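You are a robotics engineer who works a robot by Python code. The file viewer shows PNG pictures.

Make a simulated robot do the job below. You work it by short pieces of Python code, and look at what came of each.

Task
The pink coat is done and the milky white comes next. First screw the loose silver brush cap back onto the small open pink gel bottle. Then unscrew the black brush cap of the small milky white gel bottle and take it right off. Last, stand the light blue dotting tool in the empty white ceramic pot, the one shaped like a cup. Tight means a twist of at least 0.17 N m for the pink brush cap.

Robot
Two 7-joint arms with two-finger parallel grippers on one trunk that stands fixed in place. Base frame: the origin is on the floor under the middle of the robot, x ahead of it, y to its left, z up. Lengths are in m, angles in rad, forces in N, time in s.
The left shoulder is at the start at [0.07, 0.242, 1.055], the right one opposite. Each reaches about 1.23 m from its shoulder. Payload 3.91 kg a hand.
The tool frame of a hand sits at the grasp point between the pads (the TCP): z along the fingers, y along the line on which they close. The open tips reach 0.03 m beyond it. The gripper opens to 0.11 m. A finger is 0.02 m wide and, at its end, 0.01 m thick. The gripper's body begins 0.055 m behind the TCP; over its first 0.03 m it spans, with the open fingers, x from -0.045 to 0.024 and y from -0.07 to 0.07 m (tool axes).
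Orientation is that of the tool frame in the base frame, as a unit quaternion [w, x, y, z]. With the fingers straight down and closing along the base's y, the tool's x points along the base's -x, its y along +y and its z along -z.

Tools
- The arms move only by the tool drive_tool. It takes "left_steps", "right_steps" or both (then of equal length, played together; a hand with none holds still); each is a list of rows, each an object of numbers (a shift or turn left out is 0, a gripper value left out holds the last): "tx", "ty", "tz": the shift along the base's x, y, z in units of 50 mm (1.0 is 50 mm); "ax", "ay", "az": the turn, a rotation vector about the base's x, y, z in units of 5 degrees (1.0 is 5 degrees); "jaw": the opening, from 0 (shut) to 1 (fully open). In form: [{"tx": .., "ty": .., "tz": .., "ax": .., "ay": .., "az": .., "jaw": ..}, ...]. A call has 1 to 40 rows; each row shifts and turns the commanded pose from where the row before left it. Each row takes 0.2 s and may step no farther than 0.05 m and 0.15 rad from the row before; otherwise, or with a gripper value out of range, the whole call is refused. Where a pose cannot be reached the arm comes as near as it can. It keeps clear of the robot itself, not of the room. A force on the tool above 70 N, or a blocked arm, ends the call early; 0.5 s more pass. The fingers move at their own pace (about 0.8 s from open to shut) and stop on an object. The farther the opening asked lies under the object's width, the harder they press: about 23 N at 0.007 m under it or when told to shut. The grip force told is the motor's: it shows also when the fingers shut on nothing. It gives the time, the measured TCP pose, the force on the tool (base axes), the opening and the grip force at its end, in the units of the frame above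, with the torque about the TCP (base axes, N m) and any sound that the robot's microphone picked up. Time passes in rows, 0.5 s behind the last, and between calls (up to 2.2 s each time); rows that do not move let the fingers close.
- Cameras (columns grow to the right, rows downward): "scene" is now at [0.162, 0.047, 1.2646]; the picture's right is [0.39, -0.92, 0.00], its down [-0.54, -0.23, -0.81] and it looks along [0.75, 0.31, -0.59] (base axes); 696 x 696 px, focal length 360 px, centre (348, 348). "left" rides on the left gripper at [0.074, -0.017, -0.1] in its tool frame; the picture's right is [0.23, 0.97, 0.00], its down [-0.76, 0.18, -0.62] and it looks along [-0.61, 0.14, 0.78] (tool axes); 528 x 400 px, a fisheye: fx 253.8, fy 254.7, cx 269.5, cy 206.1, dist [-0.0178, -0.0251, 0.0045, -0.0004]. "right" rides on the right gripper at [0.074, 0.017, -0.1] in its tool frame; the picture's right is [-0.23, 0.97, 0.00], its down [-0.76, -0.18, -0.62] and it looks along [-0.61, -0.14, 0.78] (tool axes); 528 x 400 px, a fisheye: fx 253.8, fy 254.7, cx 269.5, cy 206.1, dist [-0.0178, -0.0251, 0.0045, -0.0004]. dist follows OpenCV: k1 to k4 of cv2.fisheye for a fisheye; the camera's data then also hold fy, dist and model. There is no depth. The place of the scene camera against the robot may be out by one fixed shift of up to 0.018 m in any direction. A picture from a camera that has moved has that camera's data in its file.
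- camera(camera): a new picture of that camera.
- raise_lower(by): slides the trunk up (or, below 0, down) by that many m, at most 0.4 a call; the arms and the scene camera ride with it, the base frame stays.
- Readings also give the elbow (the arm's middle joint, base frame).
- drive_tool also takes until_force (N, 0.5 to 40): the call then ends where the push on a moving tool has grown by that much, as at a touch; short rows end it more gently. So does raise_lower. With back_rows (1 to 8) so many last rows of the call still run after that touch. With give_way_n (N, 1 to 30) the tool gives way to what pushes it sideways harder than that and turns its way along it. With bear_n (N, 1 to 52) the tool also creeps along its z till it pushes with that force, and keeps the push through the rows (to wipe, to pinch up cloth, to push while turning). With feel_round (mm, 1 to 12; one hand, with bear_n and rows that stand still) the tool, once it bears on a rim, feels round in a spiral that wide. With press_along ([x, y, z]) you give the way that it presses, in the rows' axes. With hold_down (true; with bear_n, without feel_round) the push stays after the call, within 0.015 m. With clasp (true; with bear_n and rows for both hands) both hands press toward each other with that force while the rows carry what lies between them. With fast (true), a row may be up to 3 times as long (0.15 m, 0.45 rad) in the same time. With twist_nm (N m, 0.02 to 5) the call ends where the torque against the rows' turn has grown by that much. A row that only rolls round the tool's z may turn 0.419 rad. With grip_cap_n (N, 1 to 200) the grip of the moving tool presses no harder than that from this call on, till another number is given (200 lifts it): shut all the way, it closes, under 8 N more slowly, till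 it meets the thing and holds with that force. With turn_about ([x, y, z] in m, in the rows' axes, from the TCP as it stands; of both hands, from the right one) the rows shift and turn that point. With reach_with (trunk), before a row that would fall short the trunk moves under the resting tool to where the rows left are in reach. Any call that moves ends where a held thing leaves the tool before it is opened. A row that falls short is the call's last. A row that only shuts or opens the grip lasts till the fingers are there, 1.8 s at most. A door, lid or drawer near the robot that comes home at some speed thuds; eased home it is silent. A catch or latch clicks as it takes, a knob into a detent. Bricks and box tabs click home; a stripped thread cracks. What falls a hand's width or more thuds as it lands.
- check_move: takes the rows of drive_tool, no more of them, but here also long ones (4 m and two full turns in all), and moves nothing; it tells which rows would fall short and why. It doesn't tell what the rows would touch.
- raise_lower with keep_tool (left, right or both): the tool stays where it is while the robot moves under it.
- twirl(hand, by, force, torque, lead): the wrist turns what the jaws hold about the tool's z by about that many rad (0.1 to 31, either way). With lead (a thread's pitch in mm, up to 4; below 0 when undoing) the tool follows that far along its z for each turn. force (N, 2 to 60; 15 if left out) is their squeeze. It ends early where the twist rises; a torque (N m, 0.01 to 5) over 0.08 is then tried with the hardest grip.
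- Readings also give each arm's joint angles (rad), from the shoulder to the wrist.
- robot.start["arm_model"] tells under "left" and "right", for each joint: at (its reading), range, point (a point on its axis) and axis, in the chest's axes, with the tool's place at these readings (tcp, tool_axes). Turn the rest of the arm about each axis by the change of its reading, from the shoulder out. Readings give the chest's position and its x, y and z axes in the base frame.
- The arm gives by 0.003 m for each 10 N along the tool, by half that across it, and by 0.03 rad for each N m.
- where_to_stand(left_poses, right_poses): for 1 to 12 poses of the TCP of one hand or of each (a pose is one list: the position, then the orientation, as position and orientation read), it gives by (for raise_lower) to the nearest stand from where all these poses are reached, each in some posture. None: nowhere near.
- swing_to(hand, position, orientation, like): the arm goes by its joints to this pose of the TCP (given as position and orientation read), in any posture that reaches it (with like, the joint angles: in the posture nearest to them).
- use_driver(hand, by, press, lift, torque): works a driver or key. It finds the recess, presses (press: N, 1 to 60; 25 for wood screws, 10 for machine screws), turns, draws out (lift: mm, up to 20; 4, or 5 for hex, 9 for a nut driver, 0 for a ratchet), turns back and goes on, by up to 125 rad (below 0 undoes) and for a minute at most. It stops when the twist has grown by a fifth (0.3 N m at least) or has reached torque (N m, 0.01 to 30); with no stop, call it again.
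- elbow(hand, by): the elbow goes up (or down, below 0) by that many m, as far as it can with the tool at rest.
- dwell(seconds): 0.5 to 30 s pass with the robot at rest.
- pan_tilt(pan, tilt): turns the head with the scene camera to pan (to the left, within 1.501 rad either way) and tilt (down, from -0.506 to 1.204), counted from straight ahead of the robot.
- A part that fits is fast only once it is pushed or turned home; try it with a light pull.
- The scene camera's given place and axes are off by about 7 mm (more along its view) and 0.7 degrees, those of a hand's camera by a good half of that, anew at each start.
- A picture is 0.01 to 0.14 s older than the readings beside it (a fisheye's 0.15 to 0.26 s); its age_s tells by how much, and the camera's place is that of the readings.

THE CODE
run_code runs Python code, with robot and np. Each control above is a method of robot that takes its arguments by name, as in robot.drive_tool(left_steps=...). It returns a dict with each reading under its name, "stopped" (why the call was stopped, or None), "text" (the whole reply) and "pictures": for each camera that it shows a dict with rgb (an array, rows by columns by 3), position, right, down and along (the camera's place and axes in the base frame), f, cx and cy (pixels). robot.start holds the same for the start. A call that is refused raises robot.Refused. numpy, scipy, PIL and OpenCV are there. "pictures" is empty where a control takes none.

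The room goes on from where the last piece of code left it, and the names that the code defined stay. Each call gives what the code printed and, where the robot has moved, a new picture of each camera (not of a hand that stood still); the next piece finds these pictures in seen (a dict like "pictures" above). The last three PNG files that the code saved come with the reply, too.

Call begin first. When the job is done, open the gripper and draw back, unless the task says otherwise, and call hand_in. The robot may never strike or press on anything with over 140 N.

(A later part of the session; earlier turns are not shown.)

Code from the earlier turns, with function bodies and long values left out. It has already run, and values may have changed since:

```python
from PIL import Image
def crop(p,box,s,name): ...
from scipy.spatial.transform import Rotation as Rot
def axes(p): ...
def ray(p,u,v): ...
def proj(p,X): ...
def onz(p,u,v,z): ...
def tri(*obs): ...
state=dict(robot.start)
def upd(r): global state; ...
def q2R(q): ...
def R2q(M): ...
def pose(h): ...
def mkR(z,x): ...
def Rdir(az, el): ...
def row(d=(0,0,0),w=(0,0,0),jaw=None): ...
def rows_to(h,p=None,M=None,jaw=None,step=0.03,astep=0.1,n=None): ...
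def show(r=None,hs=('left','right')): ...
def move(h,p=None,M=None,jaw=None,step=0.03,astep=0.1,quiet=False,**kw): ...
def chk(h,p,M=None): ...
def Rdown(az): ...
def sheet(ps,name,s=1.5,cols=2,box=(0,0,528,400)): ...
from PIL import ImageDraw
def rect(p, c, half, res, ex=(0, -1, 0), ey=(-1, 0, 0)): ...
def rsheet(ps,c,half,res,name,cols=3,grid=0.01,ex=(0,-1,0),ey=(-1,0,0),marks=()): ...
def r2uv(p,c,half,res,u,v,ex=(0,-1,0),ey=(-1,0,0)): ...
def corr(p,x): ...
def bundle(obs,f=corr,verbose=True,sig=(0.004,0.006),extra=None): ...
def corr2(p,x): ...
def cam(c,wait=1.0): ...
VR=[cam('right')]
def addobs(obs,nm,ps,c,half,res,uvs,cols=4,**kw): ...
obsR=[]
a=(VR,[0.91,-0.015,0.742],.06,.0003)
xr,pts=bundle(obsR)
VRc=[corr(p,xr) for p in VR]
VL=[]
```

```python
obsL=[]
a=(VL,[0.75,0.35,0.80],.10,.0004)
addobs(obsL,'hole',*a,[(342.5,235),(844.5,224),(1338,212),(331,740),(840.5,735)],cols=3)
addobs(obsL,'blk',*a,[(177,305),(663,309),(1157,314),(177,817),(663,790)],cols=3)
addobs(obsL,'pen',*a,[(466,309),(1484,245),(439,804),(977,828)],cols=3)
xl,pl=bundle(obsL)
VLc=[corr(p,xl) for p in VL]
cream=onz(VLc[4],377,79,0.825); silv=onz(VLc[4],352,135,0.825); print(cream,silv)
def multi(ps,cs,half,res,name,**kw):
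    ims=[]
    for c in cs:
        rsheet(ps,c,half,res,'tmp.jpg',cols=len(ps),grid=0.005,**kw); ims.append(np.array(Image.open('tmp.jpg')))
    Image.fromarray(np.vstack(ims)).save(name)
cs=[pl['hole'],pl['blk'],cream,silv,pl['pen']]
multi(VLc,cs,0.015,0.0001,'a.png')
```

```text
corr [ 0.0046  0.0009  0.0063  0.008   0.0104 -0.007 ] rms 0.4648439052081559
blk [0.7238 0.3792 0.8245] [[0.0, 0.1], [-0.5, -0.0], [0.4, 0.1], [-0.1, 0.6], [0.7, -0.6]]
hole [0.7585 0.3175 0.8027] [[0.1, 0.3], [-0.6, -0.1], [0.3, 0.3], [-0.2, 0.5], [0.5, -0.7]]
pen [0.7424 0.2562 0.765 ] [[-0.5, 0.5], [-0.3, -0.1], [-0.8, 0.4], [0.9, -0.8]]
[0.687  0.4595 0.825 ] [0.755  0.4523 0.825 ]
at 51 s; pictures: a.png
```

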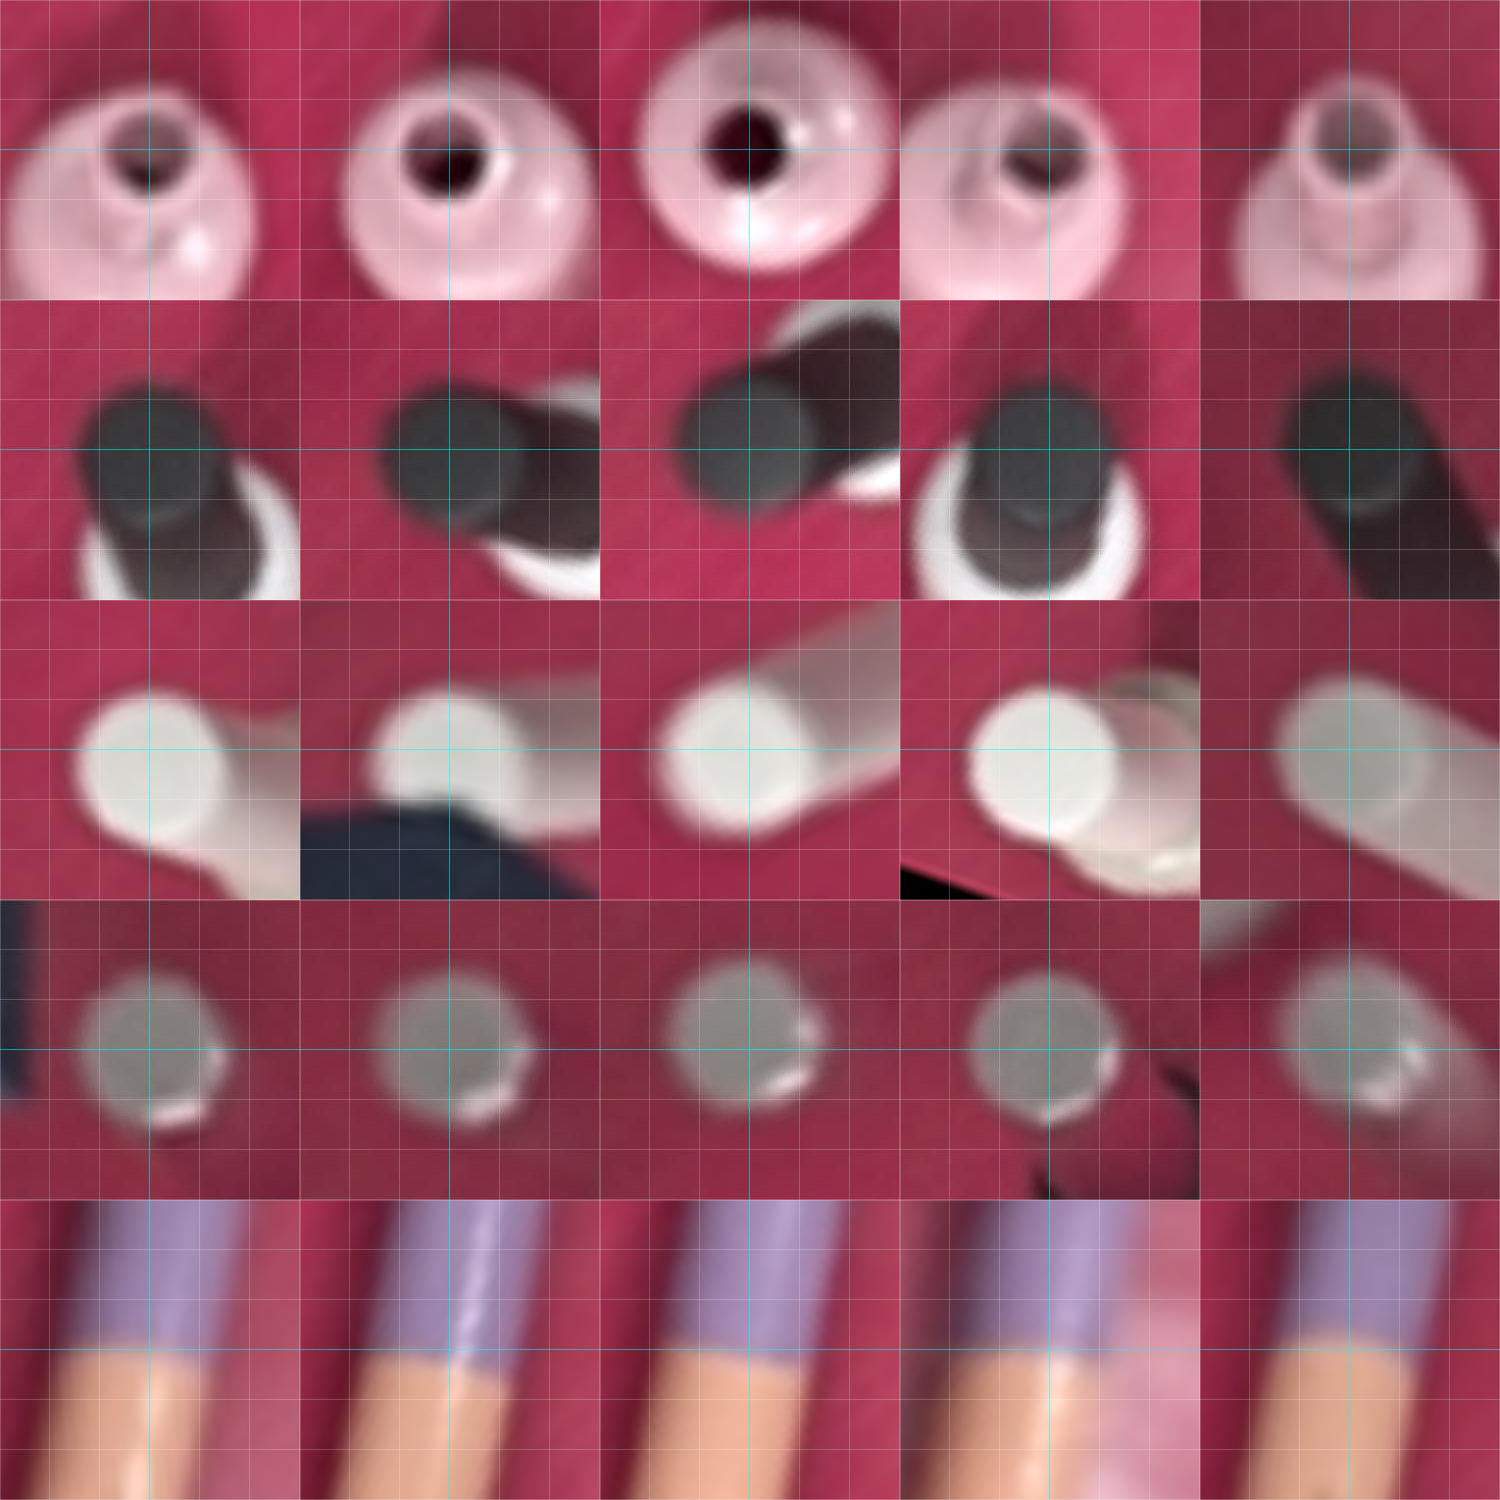

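```python
move('left',[0.64,0.42,0.98],Rdown(180),quiet=True)
move('right',[0.86,0.12,0.81],Rdown(180),jaw=0.0)
pc=cam('right')
print('before',pc['tcp'])
r=upd(robot.drive_tool(right_steps=[row((0,0,-0.002))]*25,until_force=2.5)); show(r,('right',)); print(r['text'])
pt=cam('right'); show(None,('right',))
move('right',pose('right')[0]+[0,0,0.03],quiet=True)
def camtcp(p,h):
    t=np.array([0.074,0.017 if h=='right' else -0.017,-0.1]); return np.array(p['position'])-p['M']@t
print(camtcp(pt,'right'))
def overlay(p,pts,box,s,name,lines=()):
    im=Image.fromarray(p['rgb']).crop(box); im=im.resize((int(im.width*s),int(im.height*s)),Image.BICUBIC); d=ImageDraw.Draw(im)
    f=lambda X:(proj(p,X)+0.5-np.array(box[:2]))*s
    for X in pts:
        u,v=f(X); d.ellipse([u-2,v-2,u+2,v+2],fill=(0,255,0))
    for ln in lines:
        d.line([tuple(f(X)) for X in ln],fill=(0,255,255))
    if name: im.save(name)
    return im
q=corr(pc,xr); T=camtcp(pc,'right')
overlay(q,[T+pc['M']@np.array([x,y,z]) for x in(-0.01,0,0.01) for y in (-0.01,0,0.01) for z in (0.03,)]+[T],(190,100,350,260),6,'a.png')
```

```text
t 55.0 stopped: None
  right [0.8615 0.1188 0.8104] z [ 0.002 -0.002 -1.   ] x [-1.    -0.    -0.002] F [-0.7, -0.4, -0.1] T [0.01, -0.02, -0.01] open 0.0001 g 18.1 
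     q [1.524, 0.213, -1.578, 1.342, -1.621, 1.538, -2.011] elb [0.6064, -0.3184, 1.0262]
before [0.8614 0.1185 0.8104]
t 59.9 stopped: stopped in row 17 (right hand): the force on the tool changed by as much as was asked; the commanded pose now lies on the row's line, as far along as the tool got
  right [0.861  0.1191 0.78  ] z [ 0.002 -0.002 -1.   ] x [-1.    -0.    -0.002] F [0.1, -0.5, 0.1] T [-0.02, 0.02, 0.0] open 0.0001 g 17.7 
     q [1.496, 0.209, -1.593, 1.337, -1.644, 1.51, -2.011] elb [0.6037, -0.3195, 1.0106]
time: 59.9
left_position: [0.6412, 0.4206, 0.9798]
left_orientation: [-0.001, 0.002, 1.0, 0.005]
left_force: [-0.1, -0.6, -0.4]
left_torque: [-0.01, -0.03, -0.01]
left_opening: 0.1102
left_grasp_force: 0.1
left_joint angles: [1.405, 1.232, -1.115, 2.061, 1.649, -1.864, 0.822]
left_elbow: [0.28, 0.7421, 1.0331]
right_position: [0.861, 0.1191, 0.78]
right_orientation: [0.001, 0.0, 1.0, -0.001]
right_force: [0.1, -0.5, 0.1]
right_torque: [-0.02, 0.02, 0.0]
right_opening: 0.0001
right_grasp_force: 17.7
right_joint angles: [1.496, 0.209, -1.593, 1.337, -1.644, 1.51, -2.011]
right_elbow: [0.6037, -0.3195, 1.0106]
right joints allow a turn about the tool's z of: [5.061, -0.873]
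trunk travel left (down, up): [-0.496, 0.444]
chest position: [0.0114, 0.006, 1.0505]
chest axes: [[1.0, 0.0, -0.0099], [0.0, 1.0, -0.004], [0.0099, 0.004, 0.9999]]
head pan, tilt: [0.398, 0.618]
stopped in row 17 (right hand): the force on the tool changed by as much as was asked; the commanded pose now lies on the row's line, as far along as the tool got
t 60.9 stopped: None
  right [0.8611 0.1204 0.7795] z [ 0.002 -0.002 -1.   ] x [-1.    -0.    -0.002] F [1.3, -0.7, 0.9] T [0.04, -0.03, 0.01] open 0.0001 g 18.1 
     q [1.494, 0.209, -1.593, 1.339, -1.644, 1.508, -2.009] elb [0.6027, -0.3196, 1.009]
[0.8619 0.1196 0.7803]
at 62 s; pictures: scene, right, left, a.png
```

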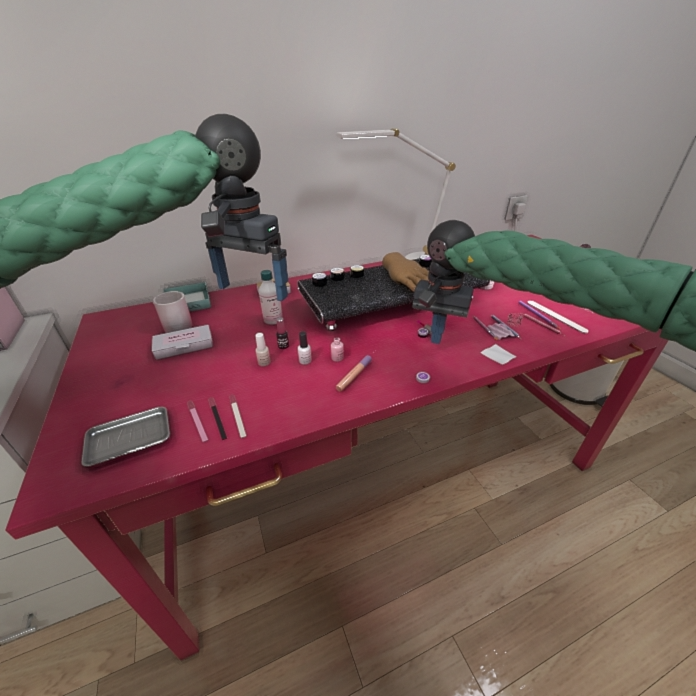

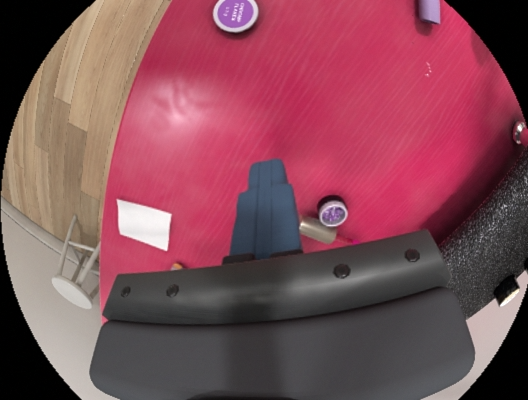

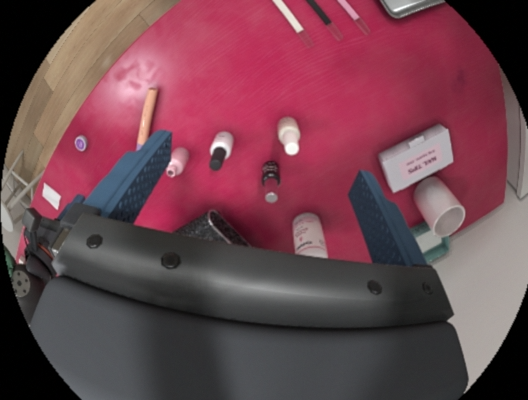

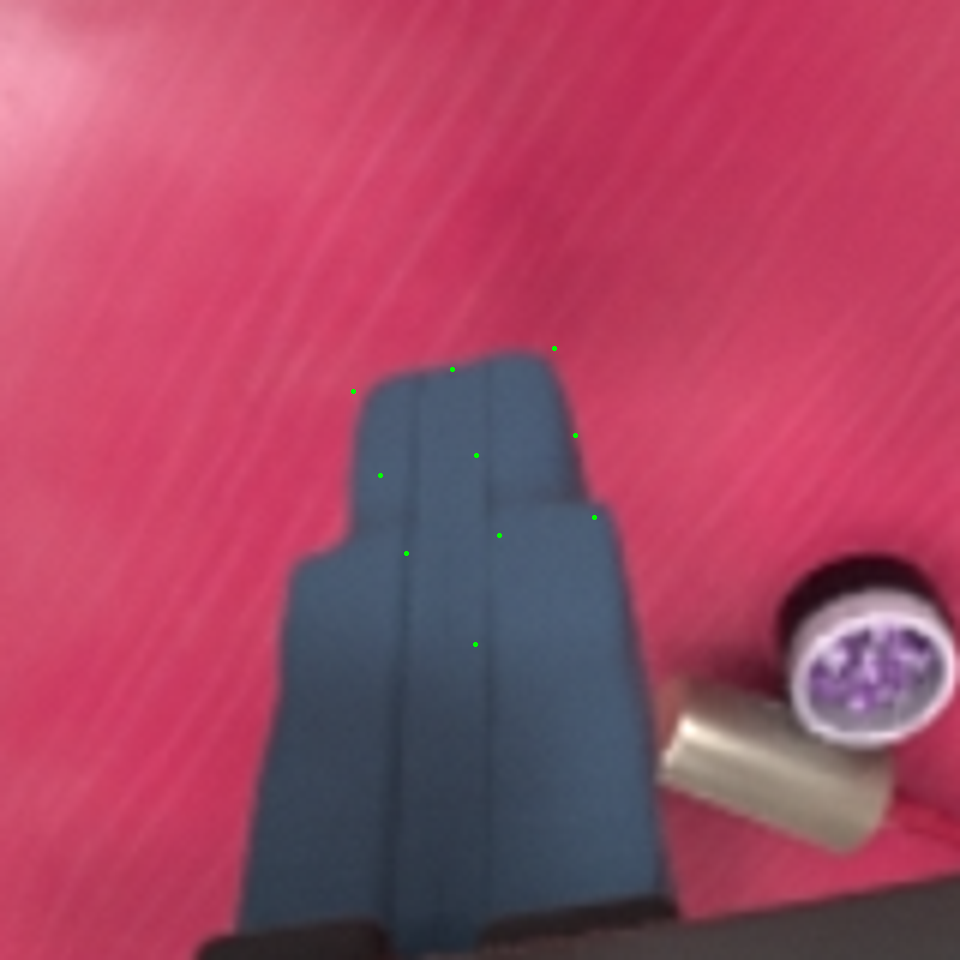

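```python
ZT=0.7497
PINK=np.array([0.7585,0.3175]); WHITE=np.array([0.7238,0.3792])
def seq(h,poses,n):
    p0,M0=pose(h); out=[]
    for (p,M),k in zip(poses,n):
        d=np.array(p,float)-p0; w=Rot.from_matrix(M@M0.T).as_rotvec(); out+=[row(d/k,w/k) for _ in range(k)]; p0,M0=np.array(p,float),M
    return out
def holdpose(B,az,e,h=0.024,dz=0.02):
    M=Rdir(az,e); return np.r_[B,ZT+h]-M[:,2]*dz,M
for az in(0,20,40):
  for e in (20,30):
    p,M=holdpose(PINK,az,e)
    print(az,e,robot.check_move(left_steps=seq('left',[(p+[0,0,0.12],M),(p,M)],[10,2]))['text'])
    print('   ',robot.where_to_stand(left_poses=[list(p)+R2q(M)])['text'])
```

```text
0 20 every row is in reach
    by: 0.0
0 30 every row is in reach
    by: 0.0
20 20 every row is in reach
    by: 0.0
20 30 every row is in reach
    by: 0.0
40 20 every row is in reach
    by: 0.0
40 30 every row is in reach
    by: 0.0
at 62 s; pictures: scene
```

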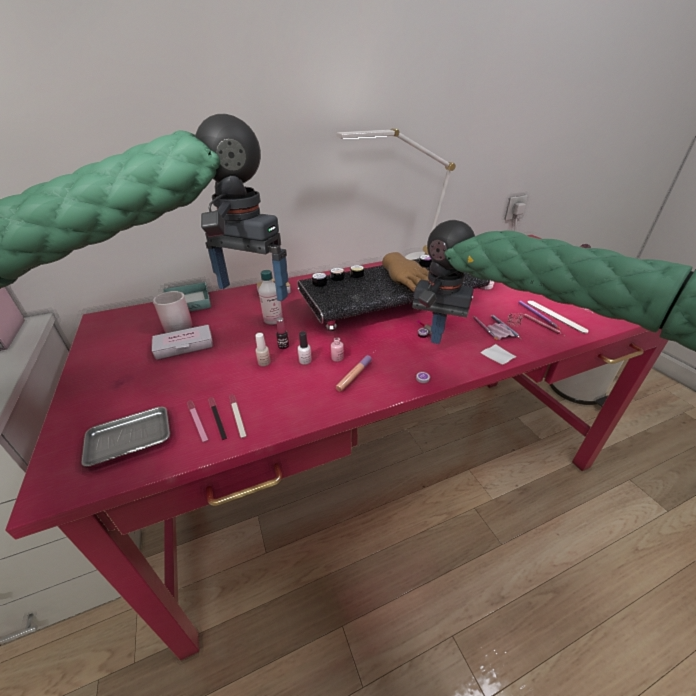

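```python
def still(n): return [row() for _ in range(n)]
def both(lp,rposes,rn):
    p,M=lp
    ls=seq('left',[(p+[0,0,0.12],M),(p,M)],[6,1])
    rs=seq('right',rposes,rn)
    return robot.check_move(left_steps=ls+still(len(rs)),right_steps=still(7)+rs)['text']
for e in (20,25,30):
    lp=holdpose(PINK,15,e)
    T=np.r_[PINK,ZT+0.056+0.03]
    azs=[180,150,120,90,60,30,0,-30,-60,-90]
    print(e,both(lp,[(T+[0,0,0.15],Rdown(180)),(T+[0,0,0.15],Rdown(90)),(T+[0,0,0.15],Rdown(15)),(T,Rdown(15))]+[(T,Rdown(15+a)) for a in range(15,181,15)],[1,1,1,5]+[1]*12))
```

```text
20 every row is in reach
25 every row is in reach
30 every row is in reach
at 62 s; pictures: scene
```

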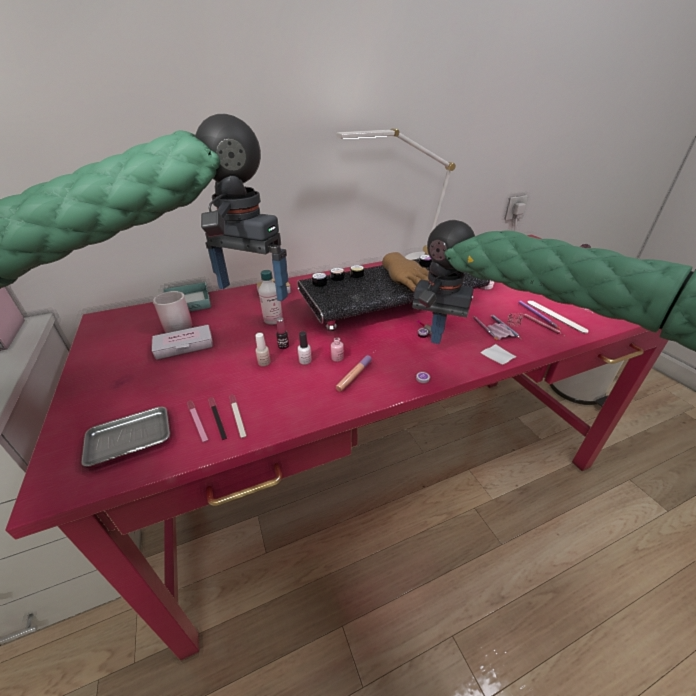

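```python
move('right',[0.80,0.05,0.95],quiet=True)
move('right',[0.56,0.05,1.08],Rdown(90),jaw=0.4)
ps=cam('scene')
T,M=pose('right')
rsheet([ps],T-M[:,2]*0.10,0.15,0.0003,'a.png',cols=1,ex=M[:,0],ey=M[:,2])
move('right',None,Rdown(180),quiet=True)
ps2=cam('scene')
T,M=pose('right')
rsheet([ps2],T-M[:,2]*0.10,0.15,0.0003,'b.png',cols=1,ex=-M[:,1],ey=M[:,2])
```

```text
t 67.1 stopped: None
  right [0.5604 0.0494 1.0815] z [ 0.0028 -0.0057 -1.    ] x [ 0.      1.     -0.0057] F [0.1, 0.3, -0.4] T [-0.02, -0.03, 0.0] open 0.0438 g 0.1 
     q [1.887, 0.461, -1.438, 2.053, -1.203, 1.676, 0.058] elb [0.5423, -0.4476, 1.2098]
at 73 s; pictures: scene, right, a.png, b.png
```

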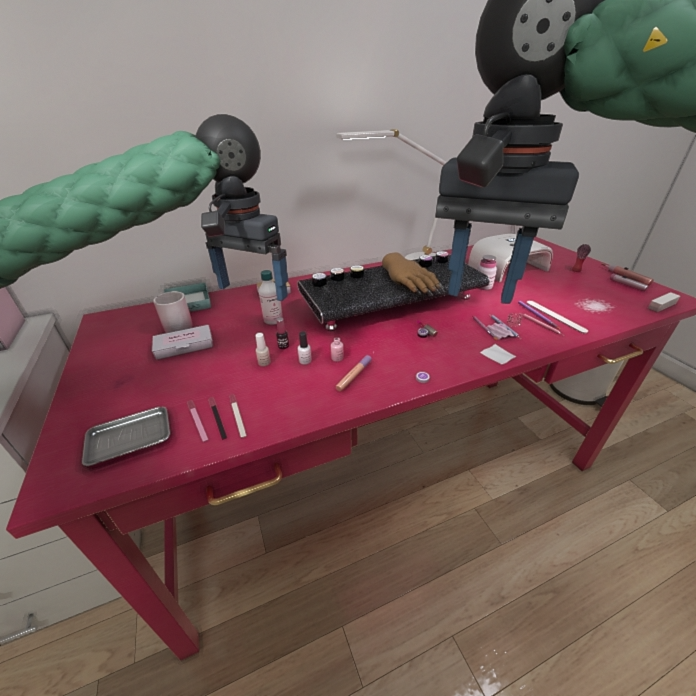

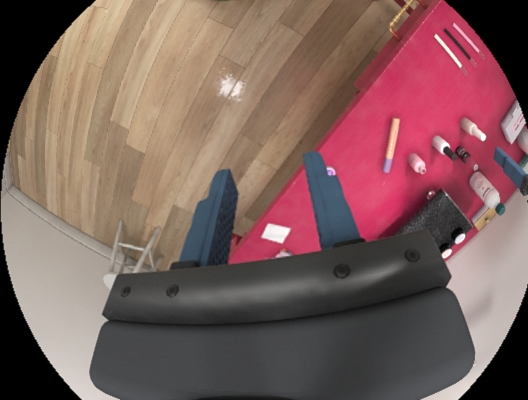

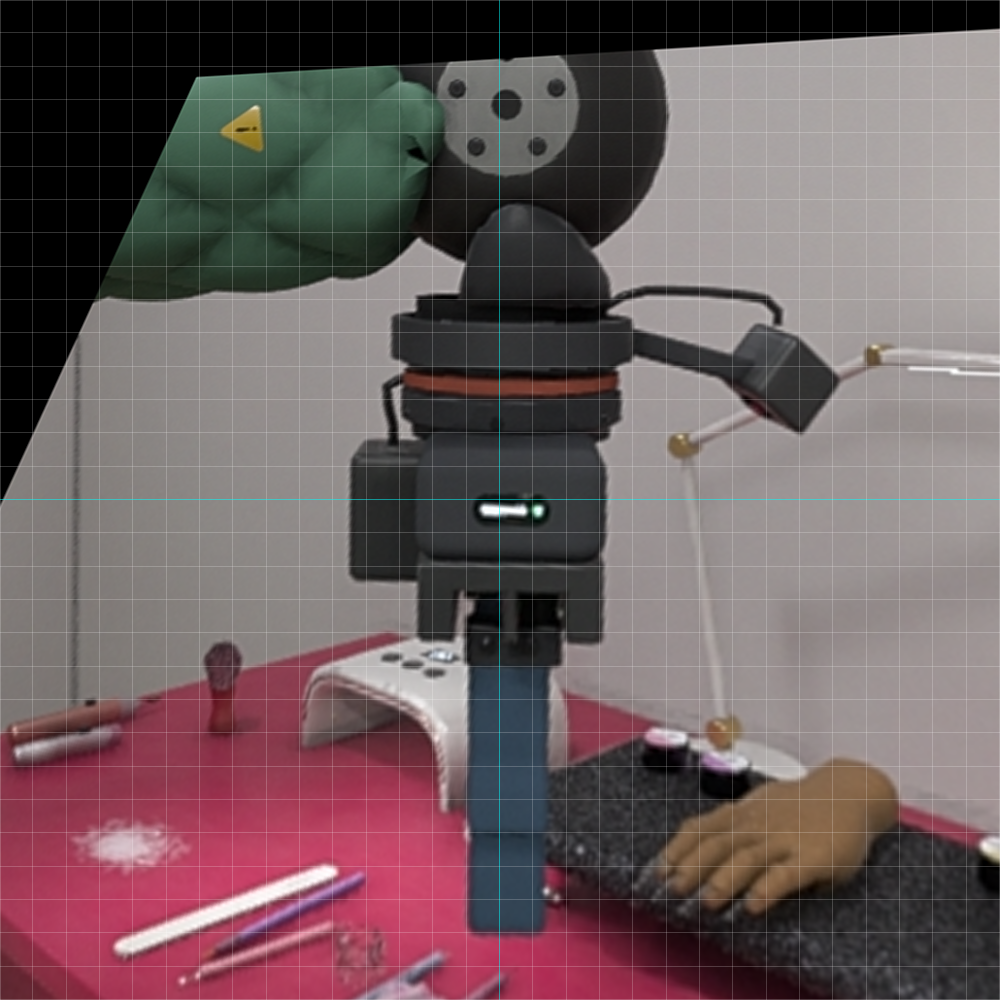

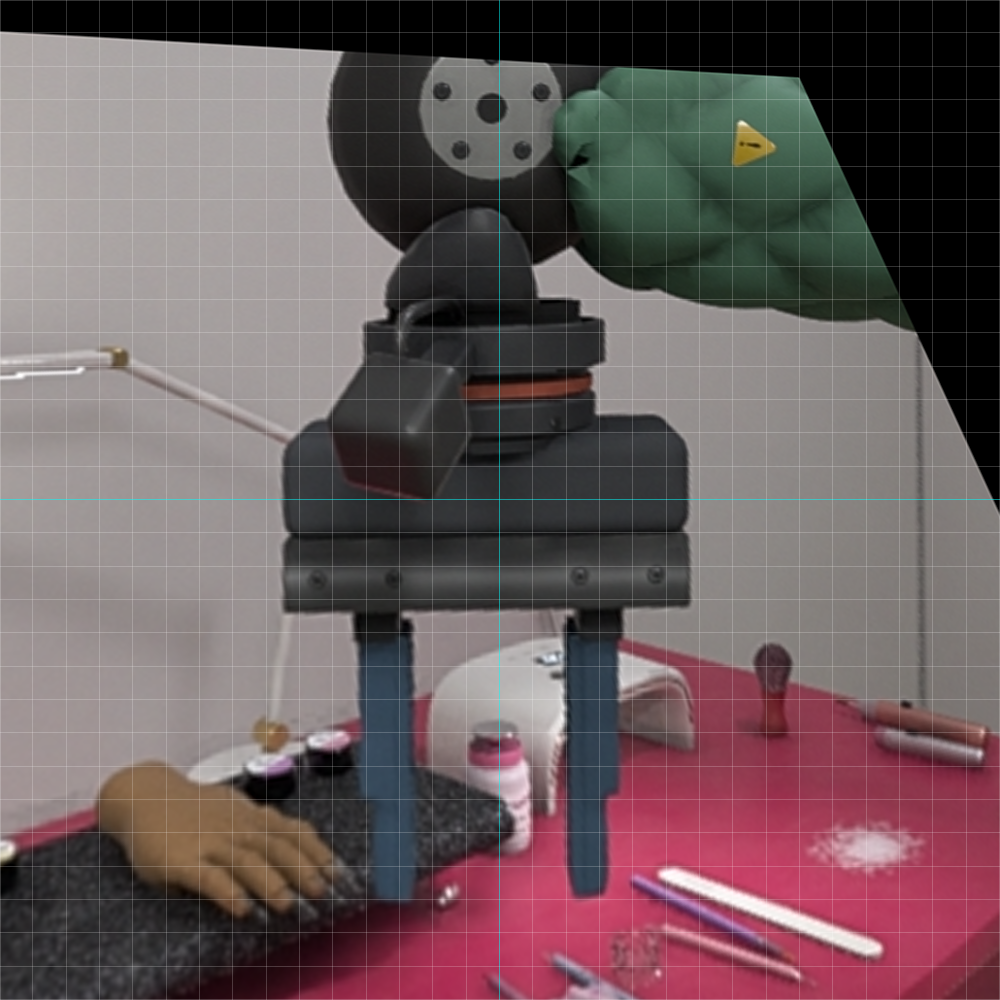

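```python
capO=np.array([0.9474,0.1556]); capT=np.array([0.9271,0.1289]); a2=(capO-capT)/np.linalg.norm(capO-capT); azc=np.degrees(np.arctan2(a2[1],a2[0])); print(azc)
g=capT+a2*(0.0065-0.01)
move('right',[0.85,0.08,0.95],Rdown(120),quiet=True)
move('right',[g[0],g[1],0.86],Rdown(azc),jaw=0.2,quiet=True)
p1=cam('right')
move('right',[g[0],g[1],0.81],Rdown(azc),step=0.015)
p2=cam('right')
def rc(p):
    q=corr(p,xr); q['T']=camtcp(p,'right'); return q
def lc(p):
    q=corr(p,xl); q['T']=camtcp(p,'left'); return q
def toolview(q,z,half,res,name=None,h='right',marks=()):
    # top view on the plane at height z, in the tool's yaw, centred where the tool axis meets the plane
    M=q['M']; T=q['T']; c=T+M[:,2]*(z-T[2])/M[2,2]
    ey=-np.r_[M[:2,0],0]; ey/=np.linalg.norm(ey); ex=np.cross([0,0,1.],ey)
    rsheet([q],c,half,res,name or 'tmp.jpg',cols=1,grid=0.005,ex=ex,ey=ey,marks=marks); return c,ex,ey
for p,n in((p1,'a.png'),(p2,'b.png')): print(toolview(rc(p),0.7575,0.05,0.000125,n),p['tcp'],rc(p)['T'])
```

```text
52.75428569582293
t 81.7 stopped: None
  right [0.9267 0.1258 0.8093] z [ 0.0044 -0.0045 -1.    ] x [ 0.6078  0.7941 -0.0009] F [0.5, -0.2, -0.4] T [-0.01, 0.01, 0.01] open 0.0217 g 0.1 
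     q [1.602, 0.12, -1.714, 1.117, -1.494, 1.45, 0.073] elb [0.6103, -0.2684, 1.0626]
(array([0.9256, 0.1259, 0.7575]), array([ 0.7995, -0.6007,  0.    ]), array([-0.6007, -0.7995, -0.    ])) [0.9232 0.1278 0.863 ] [0.9258 0.1264 0.8623]
(array([0.9285, 0.1254, 0.7575]), array([ 0.7941, -0.6078,  0.    ]), array([-0.6078, -0.7941, -0.    ])) [0.9254 0.1254 0.8084] [0.9281 0.1255 0.8096]
at 83 s; pictures: scene, right, a.png, b.png
```

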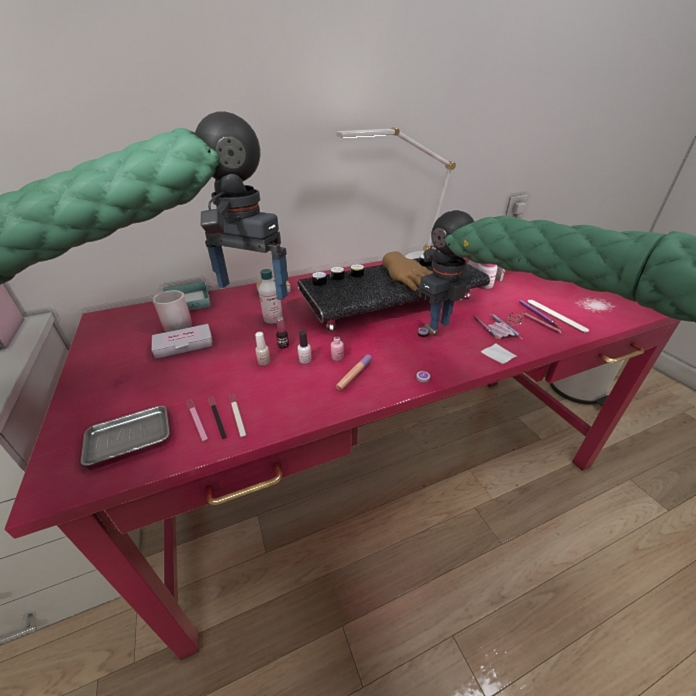

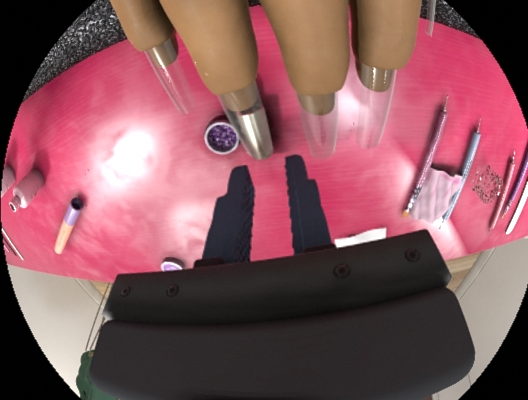

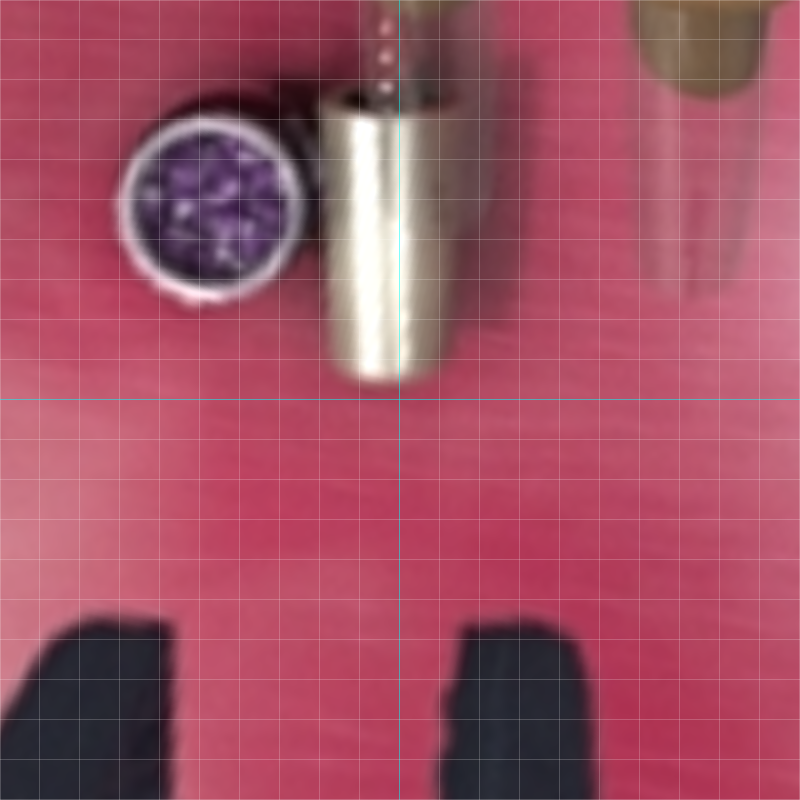

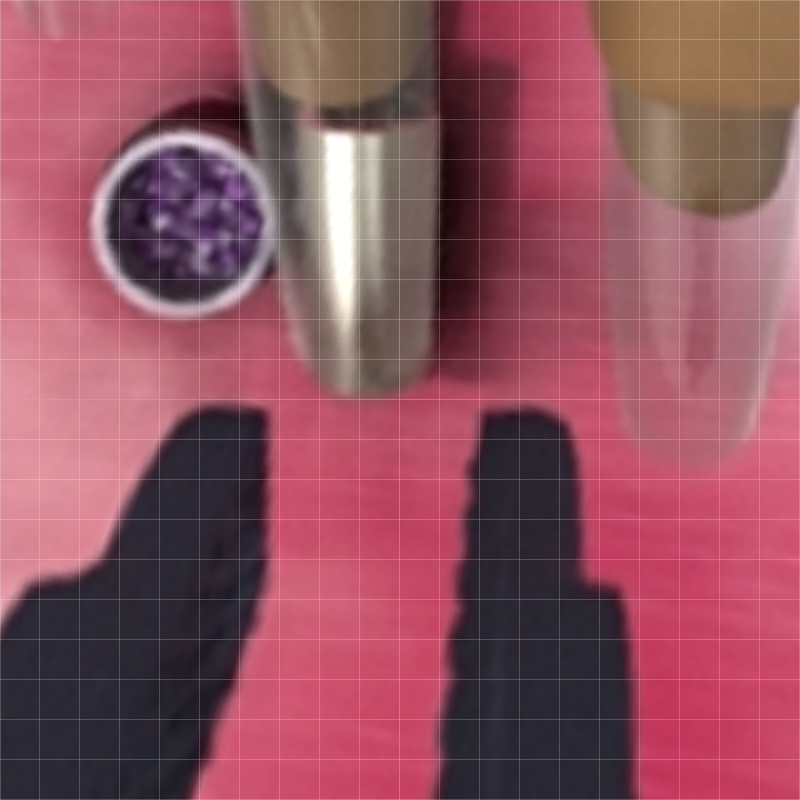

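```python
def rel(h,d=(0,0,0),w=(0,0,0),jaw=None,step=0.005,astep=0.08,quiet=True,**kw):
    d=np.array(d,float);w=np.array(w,float)
    n=max(1,int(np.ceil(max(np.linalg.norm(d)/step,np.linalg.norm(w)/astep))))
    rs=[row(d/n,w/n,jaw) for _ in range(n)]
    for i in range(0,n,40):
        r=upd(robot.drive_tool(**{h+'_steps':rs[i:i+40]},**kw))
        if r['stopped']: print('STOP',r['stopped']); break
    if not quiet: show(r,(h,))
    return r
rel('right',(-0.0032,0.0024,-0.012))
p2=cam('right'); print(toolview(rc(p2),0.760,0.04,0.0001,'b.png'),p2['tcp'],rc(p2)['T'])
```

```text
(array([0.9237, 0.1279, 0.76  ]), array([ 0.7941, -0.6078,  0.    ]), array([-0.6078, -0.7941, -0.    ])) [0.9217 0.128  0.7983] [0.9234 0.128  0.7979]
at 85 s; pictures: scene, right, b.png
```

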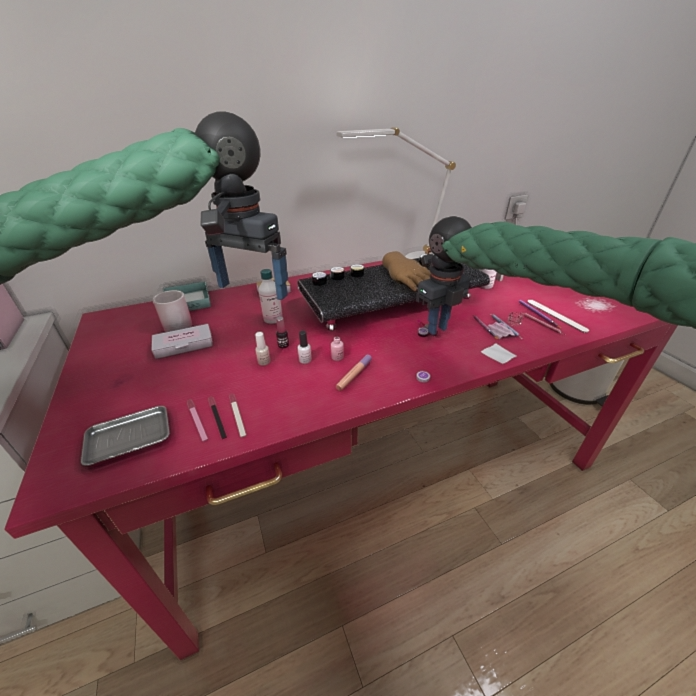

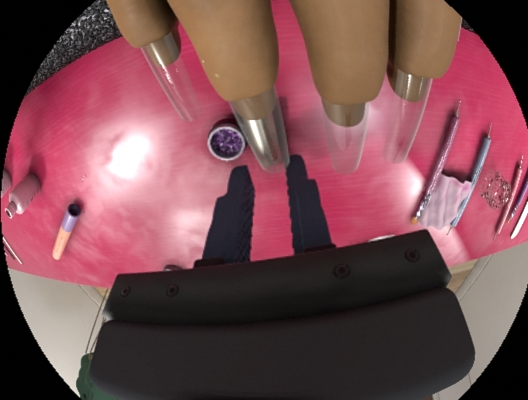

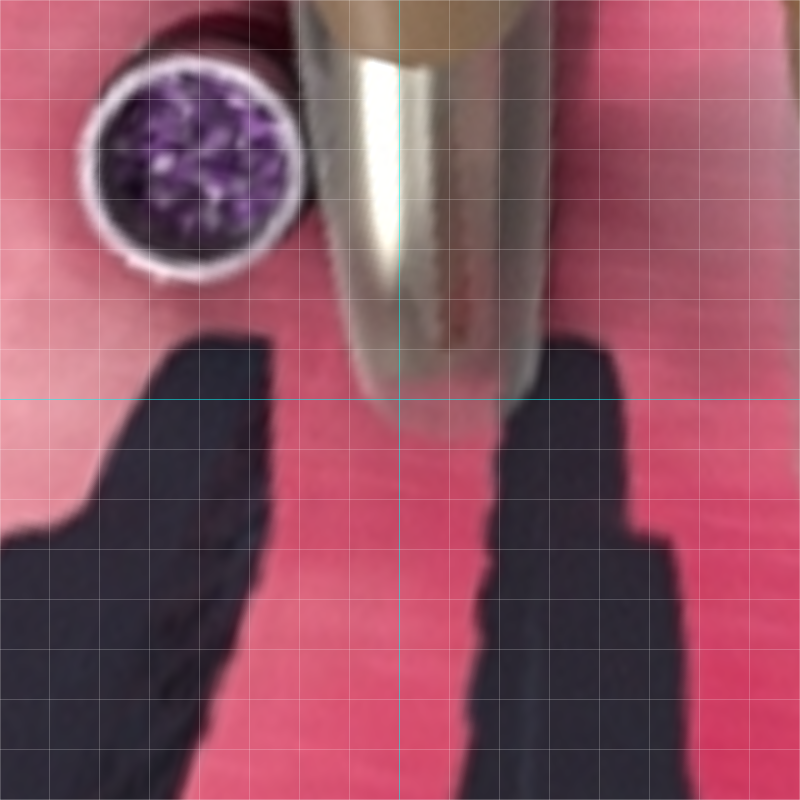

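```python
rel('right',(0.0004,-0.0003,-0.016),step=0.002,until_force=3,quiet=False)
p2=cam('right'); print(toolview(rc(p2),0.758,0.04,0.0001,'b.png'),p2['tcp'],rc(p2)['T'])
```

```text
t 86.9 stopped: None
  right [0.9228 0.1278 0.7823] z [ 0.0062 -0.0036 -1.    ] x [0.6078 0.7941 0.0009] F [-0.7, 0.6, 0.5] T [0.04, 0.0, 0.02] open 0.0217 g 0.0 
     q [1.578, 0.12, -1.724, 1.121, -1.51, 1.426, 0.08] elb [0.611, -0.2717, 1.0483]
(array([0.9248, 0.1264, 0.758 ]), array([ 0.7941, -0.6078,  0.    ]), array([-0.6078, -0.7941, -0.    ])) [0.9228 0.1279 0.7824] [0.9246 0.1265 0.7826]
at 88 s; pictures: scene, right, b.png
```

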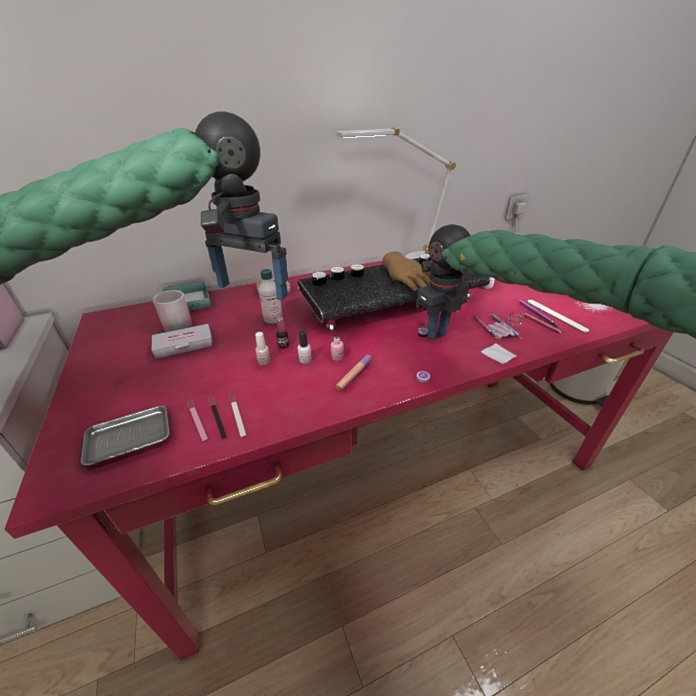

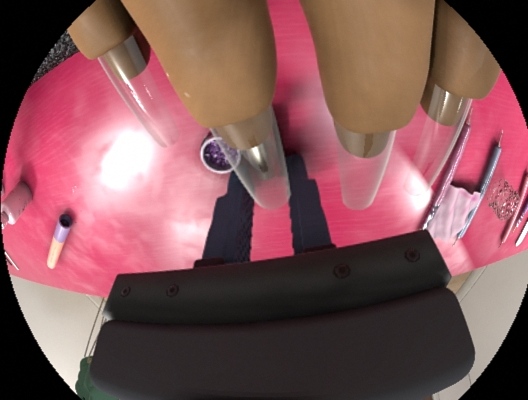

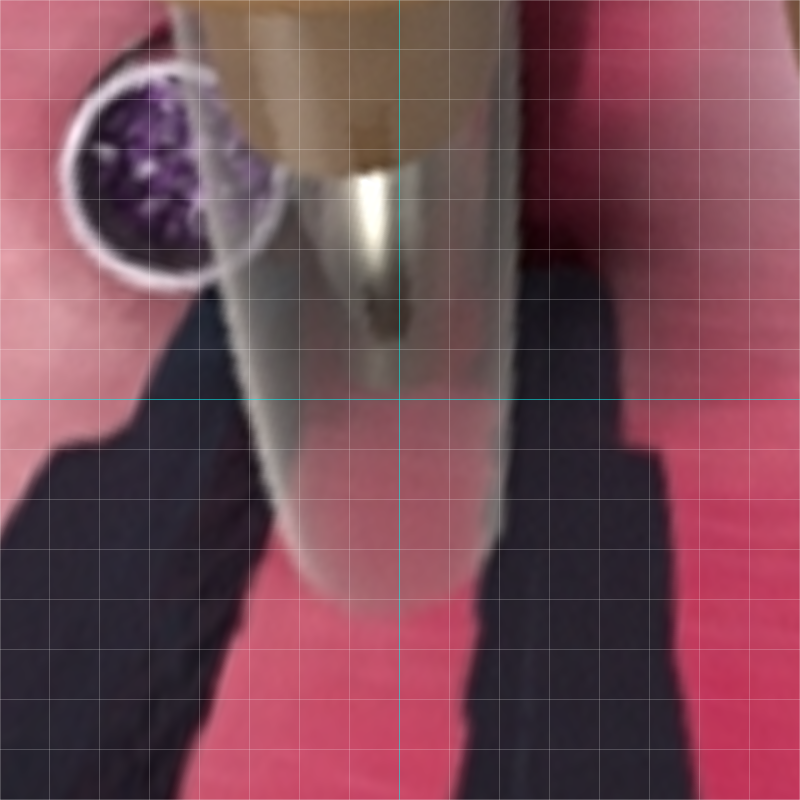

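```python
def grip(h,jaw,cap=None,n=3,quiet=False):
    kw={} if cap is None else dict(grip_cap_n=cap)
    r=upd(robot.drive_tool(**{h+'_steps':[row(jaw=jaw)]+[row()]*(n-1)},**kw))
    if not quiet: print(h,'opening',r[h+'_opening'],'grip',r[h+'_grasp_force'],'F',r[h+'_force'],'T',r[h+'_torque'],r['stopped'])
    return r
grip('right',0.0,cap=7.5,n=5)
if state['right_opening']>0.011:
    a3=np.r_[a2,0]; lat=np.array([0.7941,-0.6078,0])
    rel('right',np.array([0,0,0.002])+lat*0.001,step=0.001)
    rel('right',-a3*0.045+lat*0.008,step=0.005,quiet=False)
    p2=cam('right'); print(toolview(rc(p2),0.760,0.09,0.000225,'b.png'),p2['tcp'],rc(p2)['T'])
```

```text
right opening 0.0147 grip 6.0 F [-0.1, -0.9, 0.0] T [0.0, 0.01, -0.05] None
t 93.0 stopped: None
  right [0.9025 0.0862 0.7838] z [ 0.0027 -0.0054 -1.    ] x [ 0.6071  0.7946 -0.0027] F [-0.2, 0.0, -0.6] T [-0.04, -0.01, -0.01] open 0.0147 g 6.4 
     q [1.587, 0.213, -1.73, 1.25, -1.518, 1.424, 0.115] elb [0.6085, -0.3193, 1.0523]
(array([0.9046, 0.0857, 0.76  ]), array([ 0.7946, -0.6071,  0.    ]), array([-0.6071, -0.7946, -0.    ])) [0.9026 0.0865 0.7838] [0.9045 0.0858 0.7836]
at 94 s; pictures: scene, right, b.png
```

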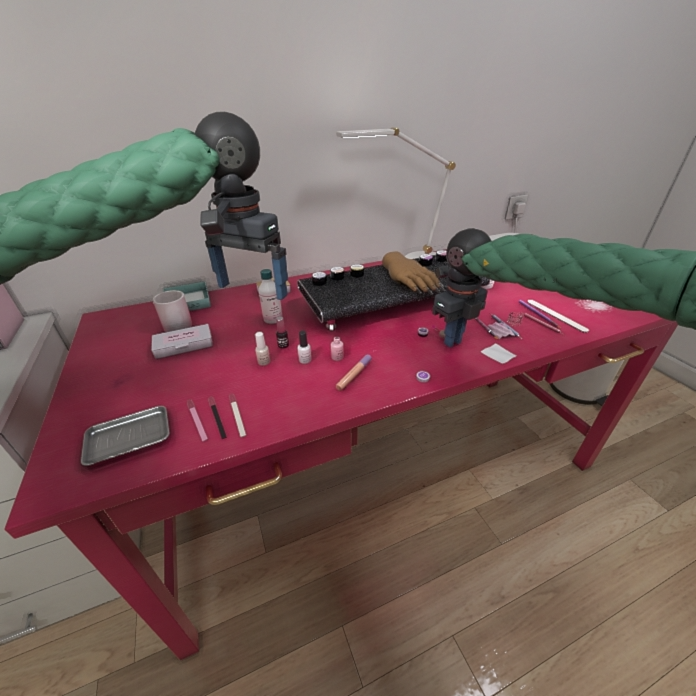

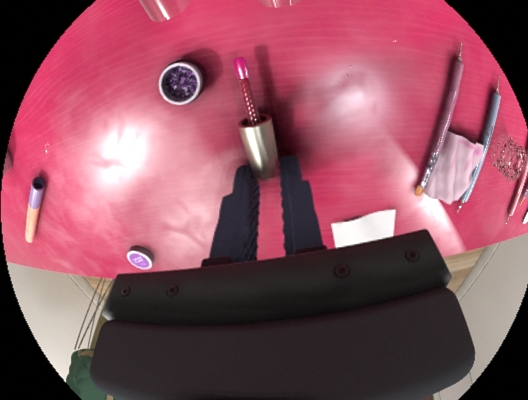

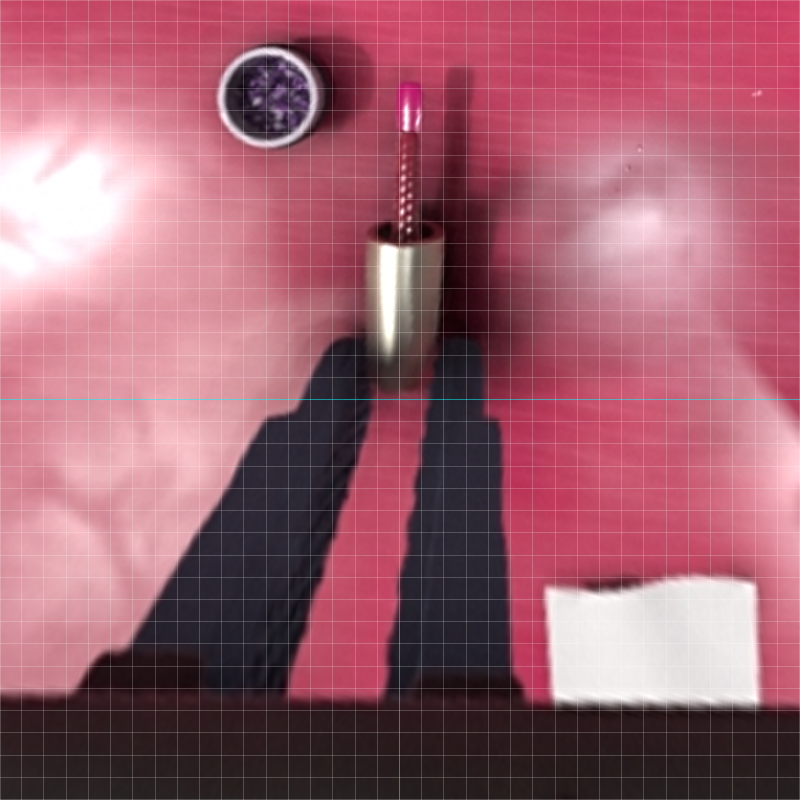

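```python
rel('right',(0,0,-0.002),step=0.001,until_force=2.5,quiet=False)
grip('right',0.24,n=4)
p2=cam('right',0.5); q=rc(p2); c,ex,ey=toolview(q,0.758,0.09,0.000225,'a.png')
rel('right',(0,0,0.03))
phi=35
Mp=Rdir(azc,phi)
cO=c-ey*0.037   # open end, rough
tipc=np.r_[cO[:2],ZT+0.0015+0.01*np.cos(np.radians(phi))]-a3*0.018+a3*0.01*np.sin(np.radians(phi))
Tp=tipc-Mp[:,2]*0.03
print(cO,Tp,chk('right',Tp+[0,0,0.03],Mp))
move('right',Tp+[0,0,0.03],Mp,astep=0.08)
p3=cam('right'); q=rc(p3)
rsheet([q],np.r_[cO[:2],0.758],0.05,0.000125,'b.png',cols=1,grid=0.005,ex=ex,ey=ey); print(q['T'])
```

```text
t 94.8 stopped: None
  right [0.9014 0.0872 0.7819] z [ 0.0027 -0.0054 -1.    ] x [ 0.6071  0.7946 -0.0027] F [0.0, -0.7, 0.0] T [-0.02, -0.01, 0.0] open 0.0147 g 6.7 
     q [1.585, 0.213, -1.73, 1.25, -1.518, 1.422, 0.115] elb [0.6074, -0.3229, 1.0515]
right opening 0.0261 grip 0.1 F [-0.2, 0.0, 0.7] T [-0.02, 0.02, 0.0] None
[0.9258 0.1161 0.758 ] [0.9035 0.0867 0.7766] every row is in reach
t 101.4 stopped: None
  right [0.905  0.0856 0.8088] z [ 0.4912  0.6516 -0.578 ] x [0.3484 0.4612 0.816 ] F [-0.2, -1.0, -0.7] T [-0.02, 0.0, -0.01] open 0.0261 g 0.0 
     q [1.388, 0.508, -1.548, 1.628, -2.039, 0.583, 0.367] elb [0.5519, -0.4734, 0.9601]
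[0.9063 0.0845 0.8065]
at 102 s; pictures: scene, right, a.png, b.png
```

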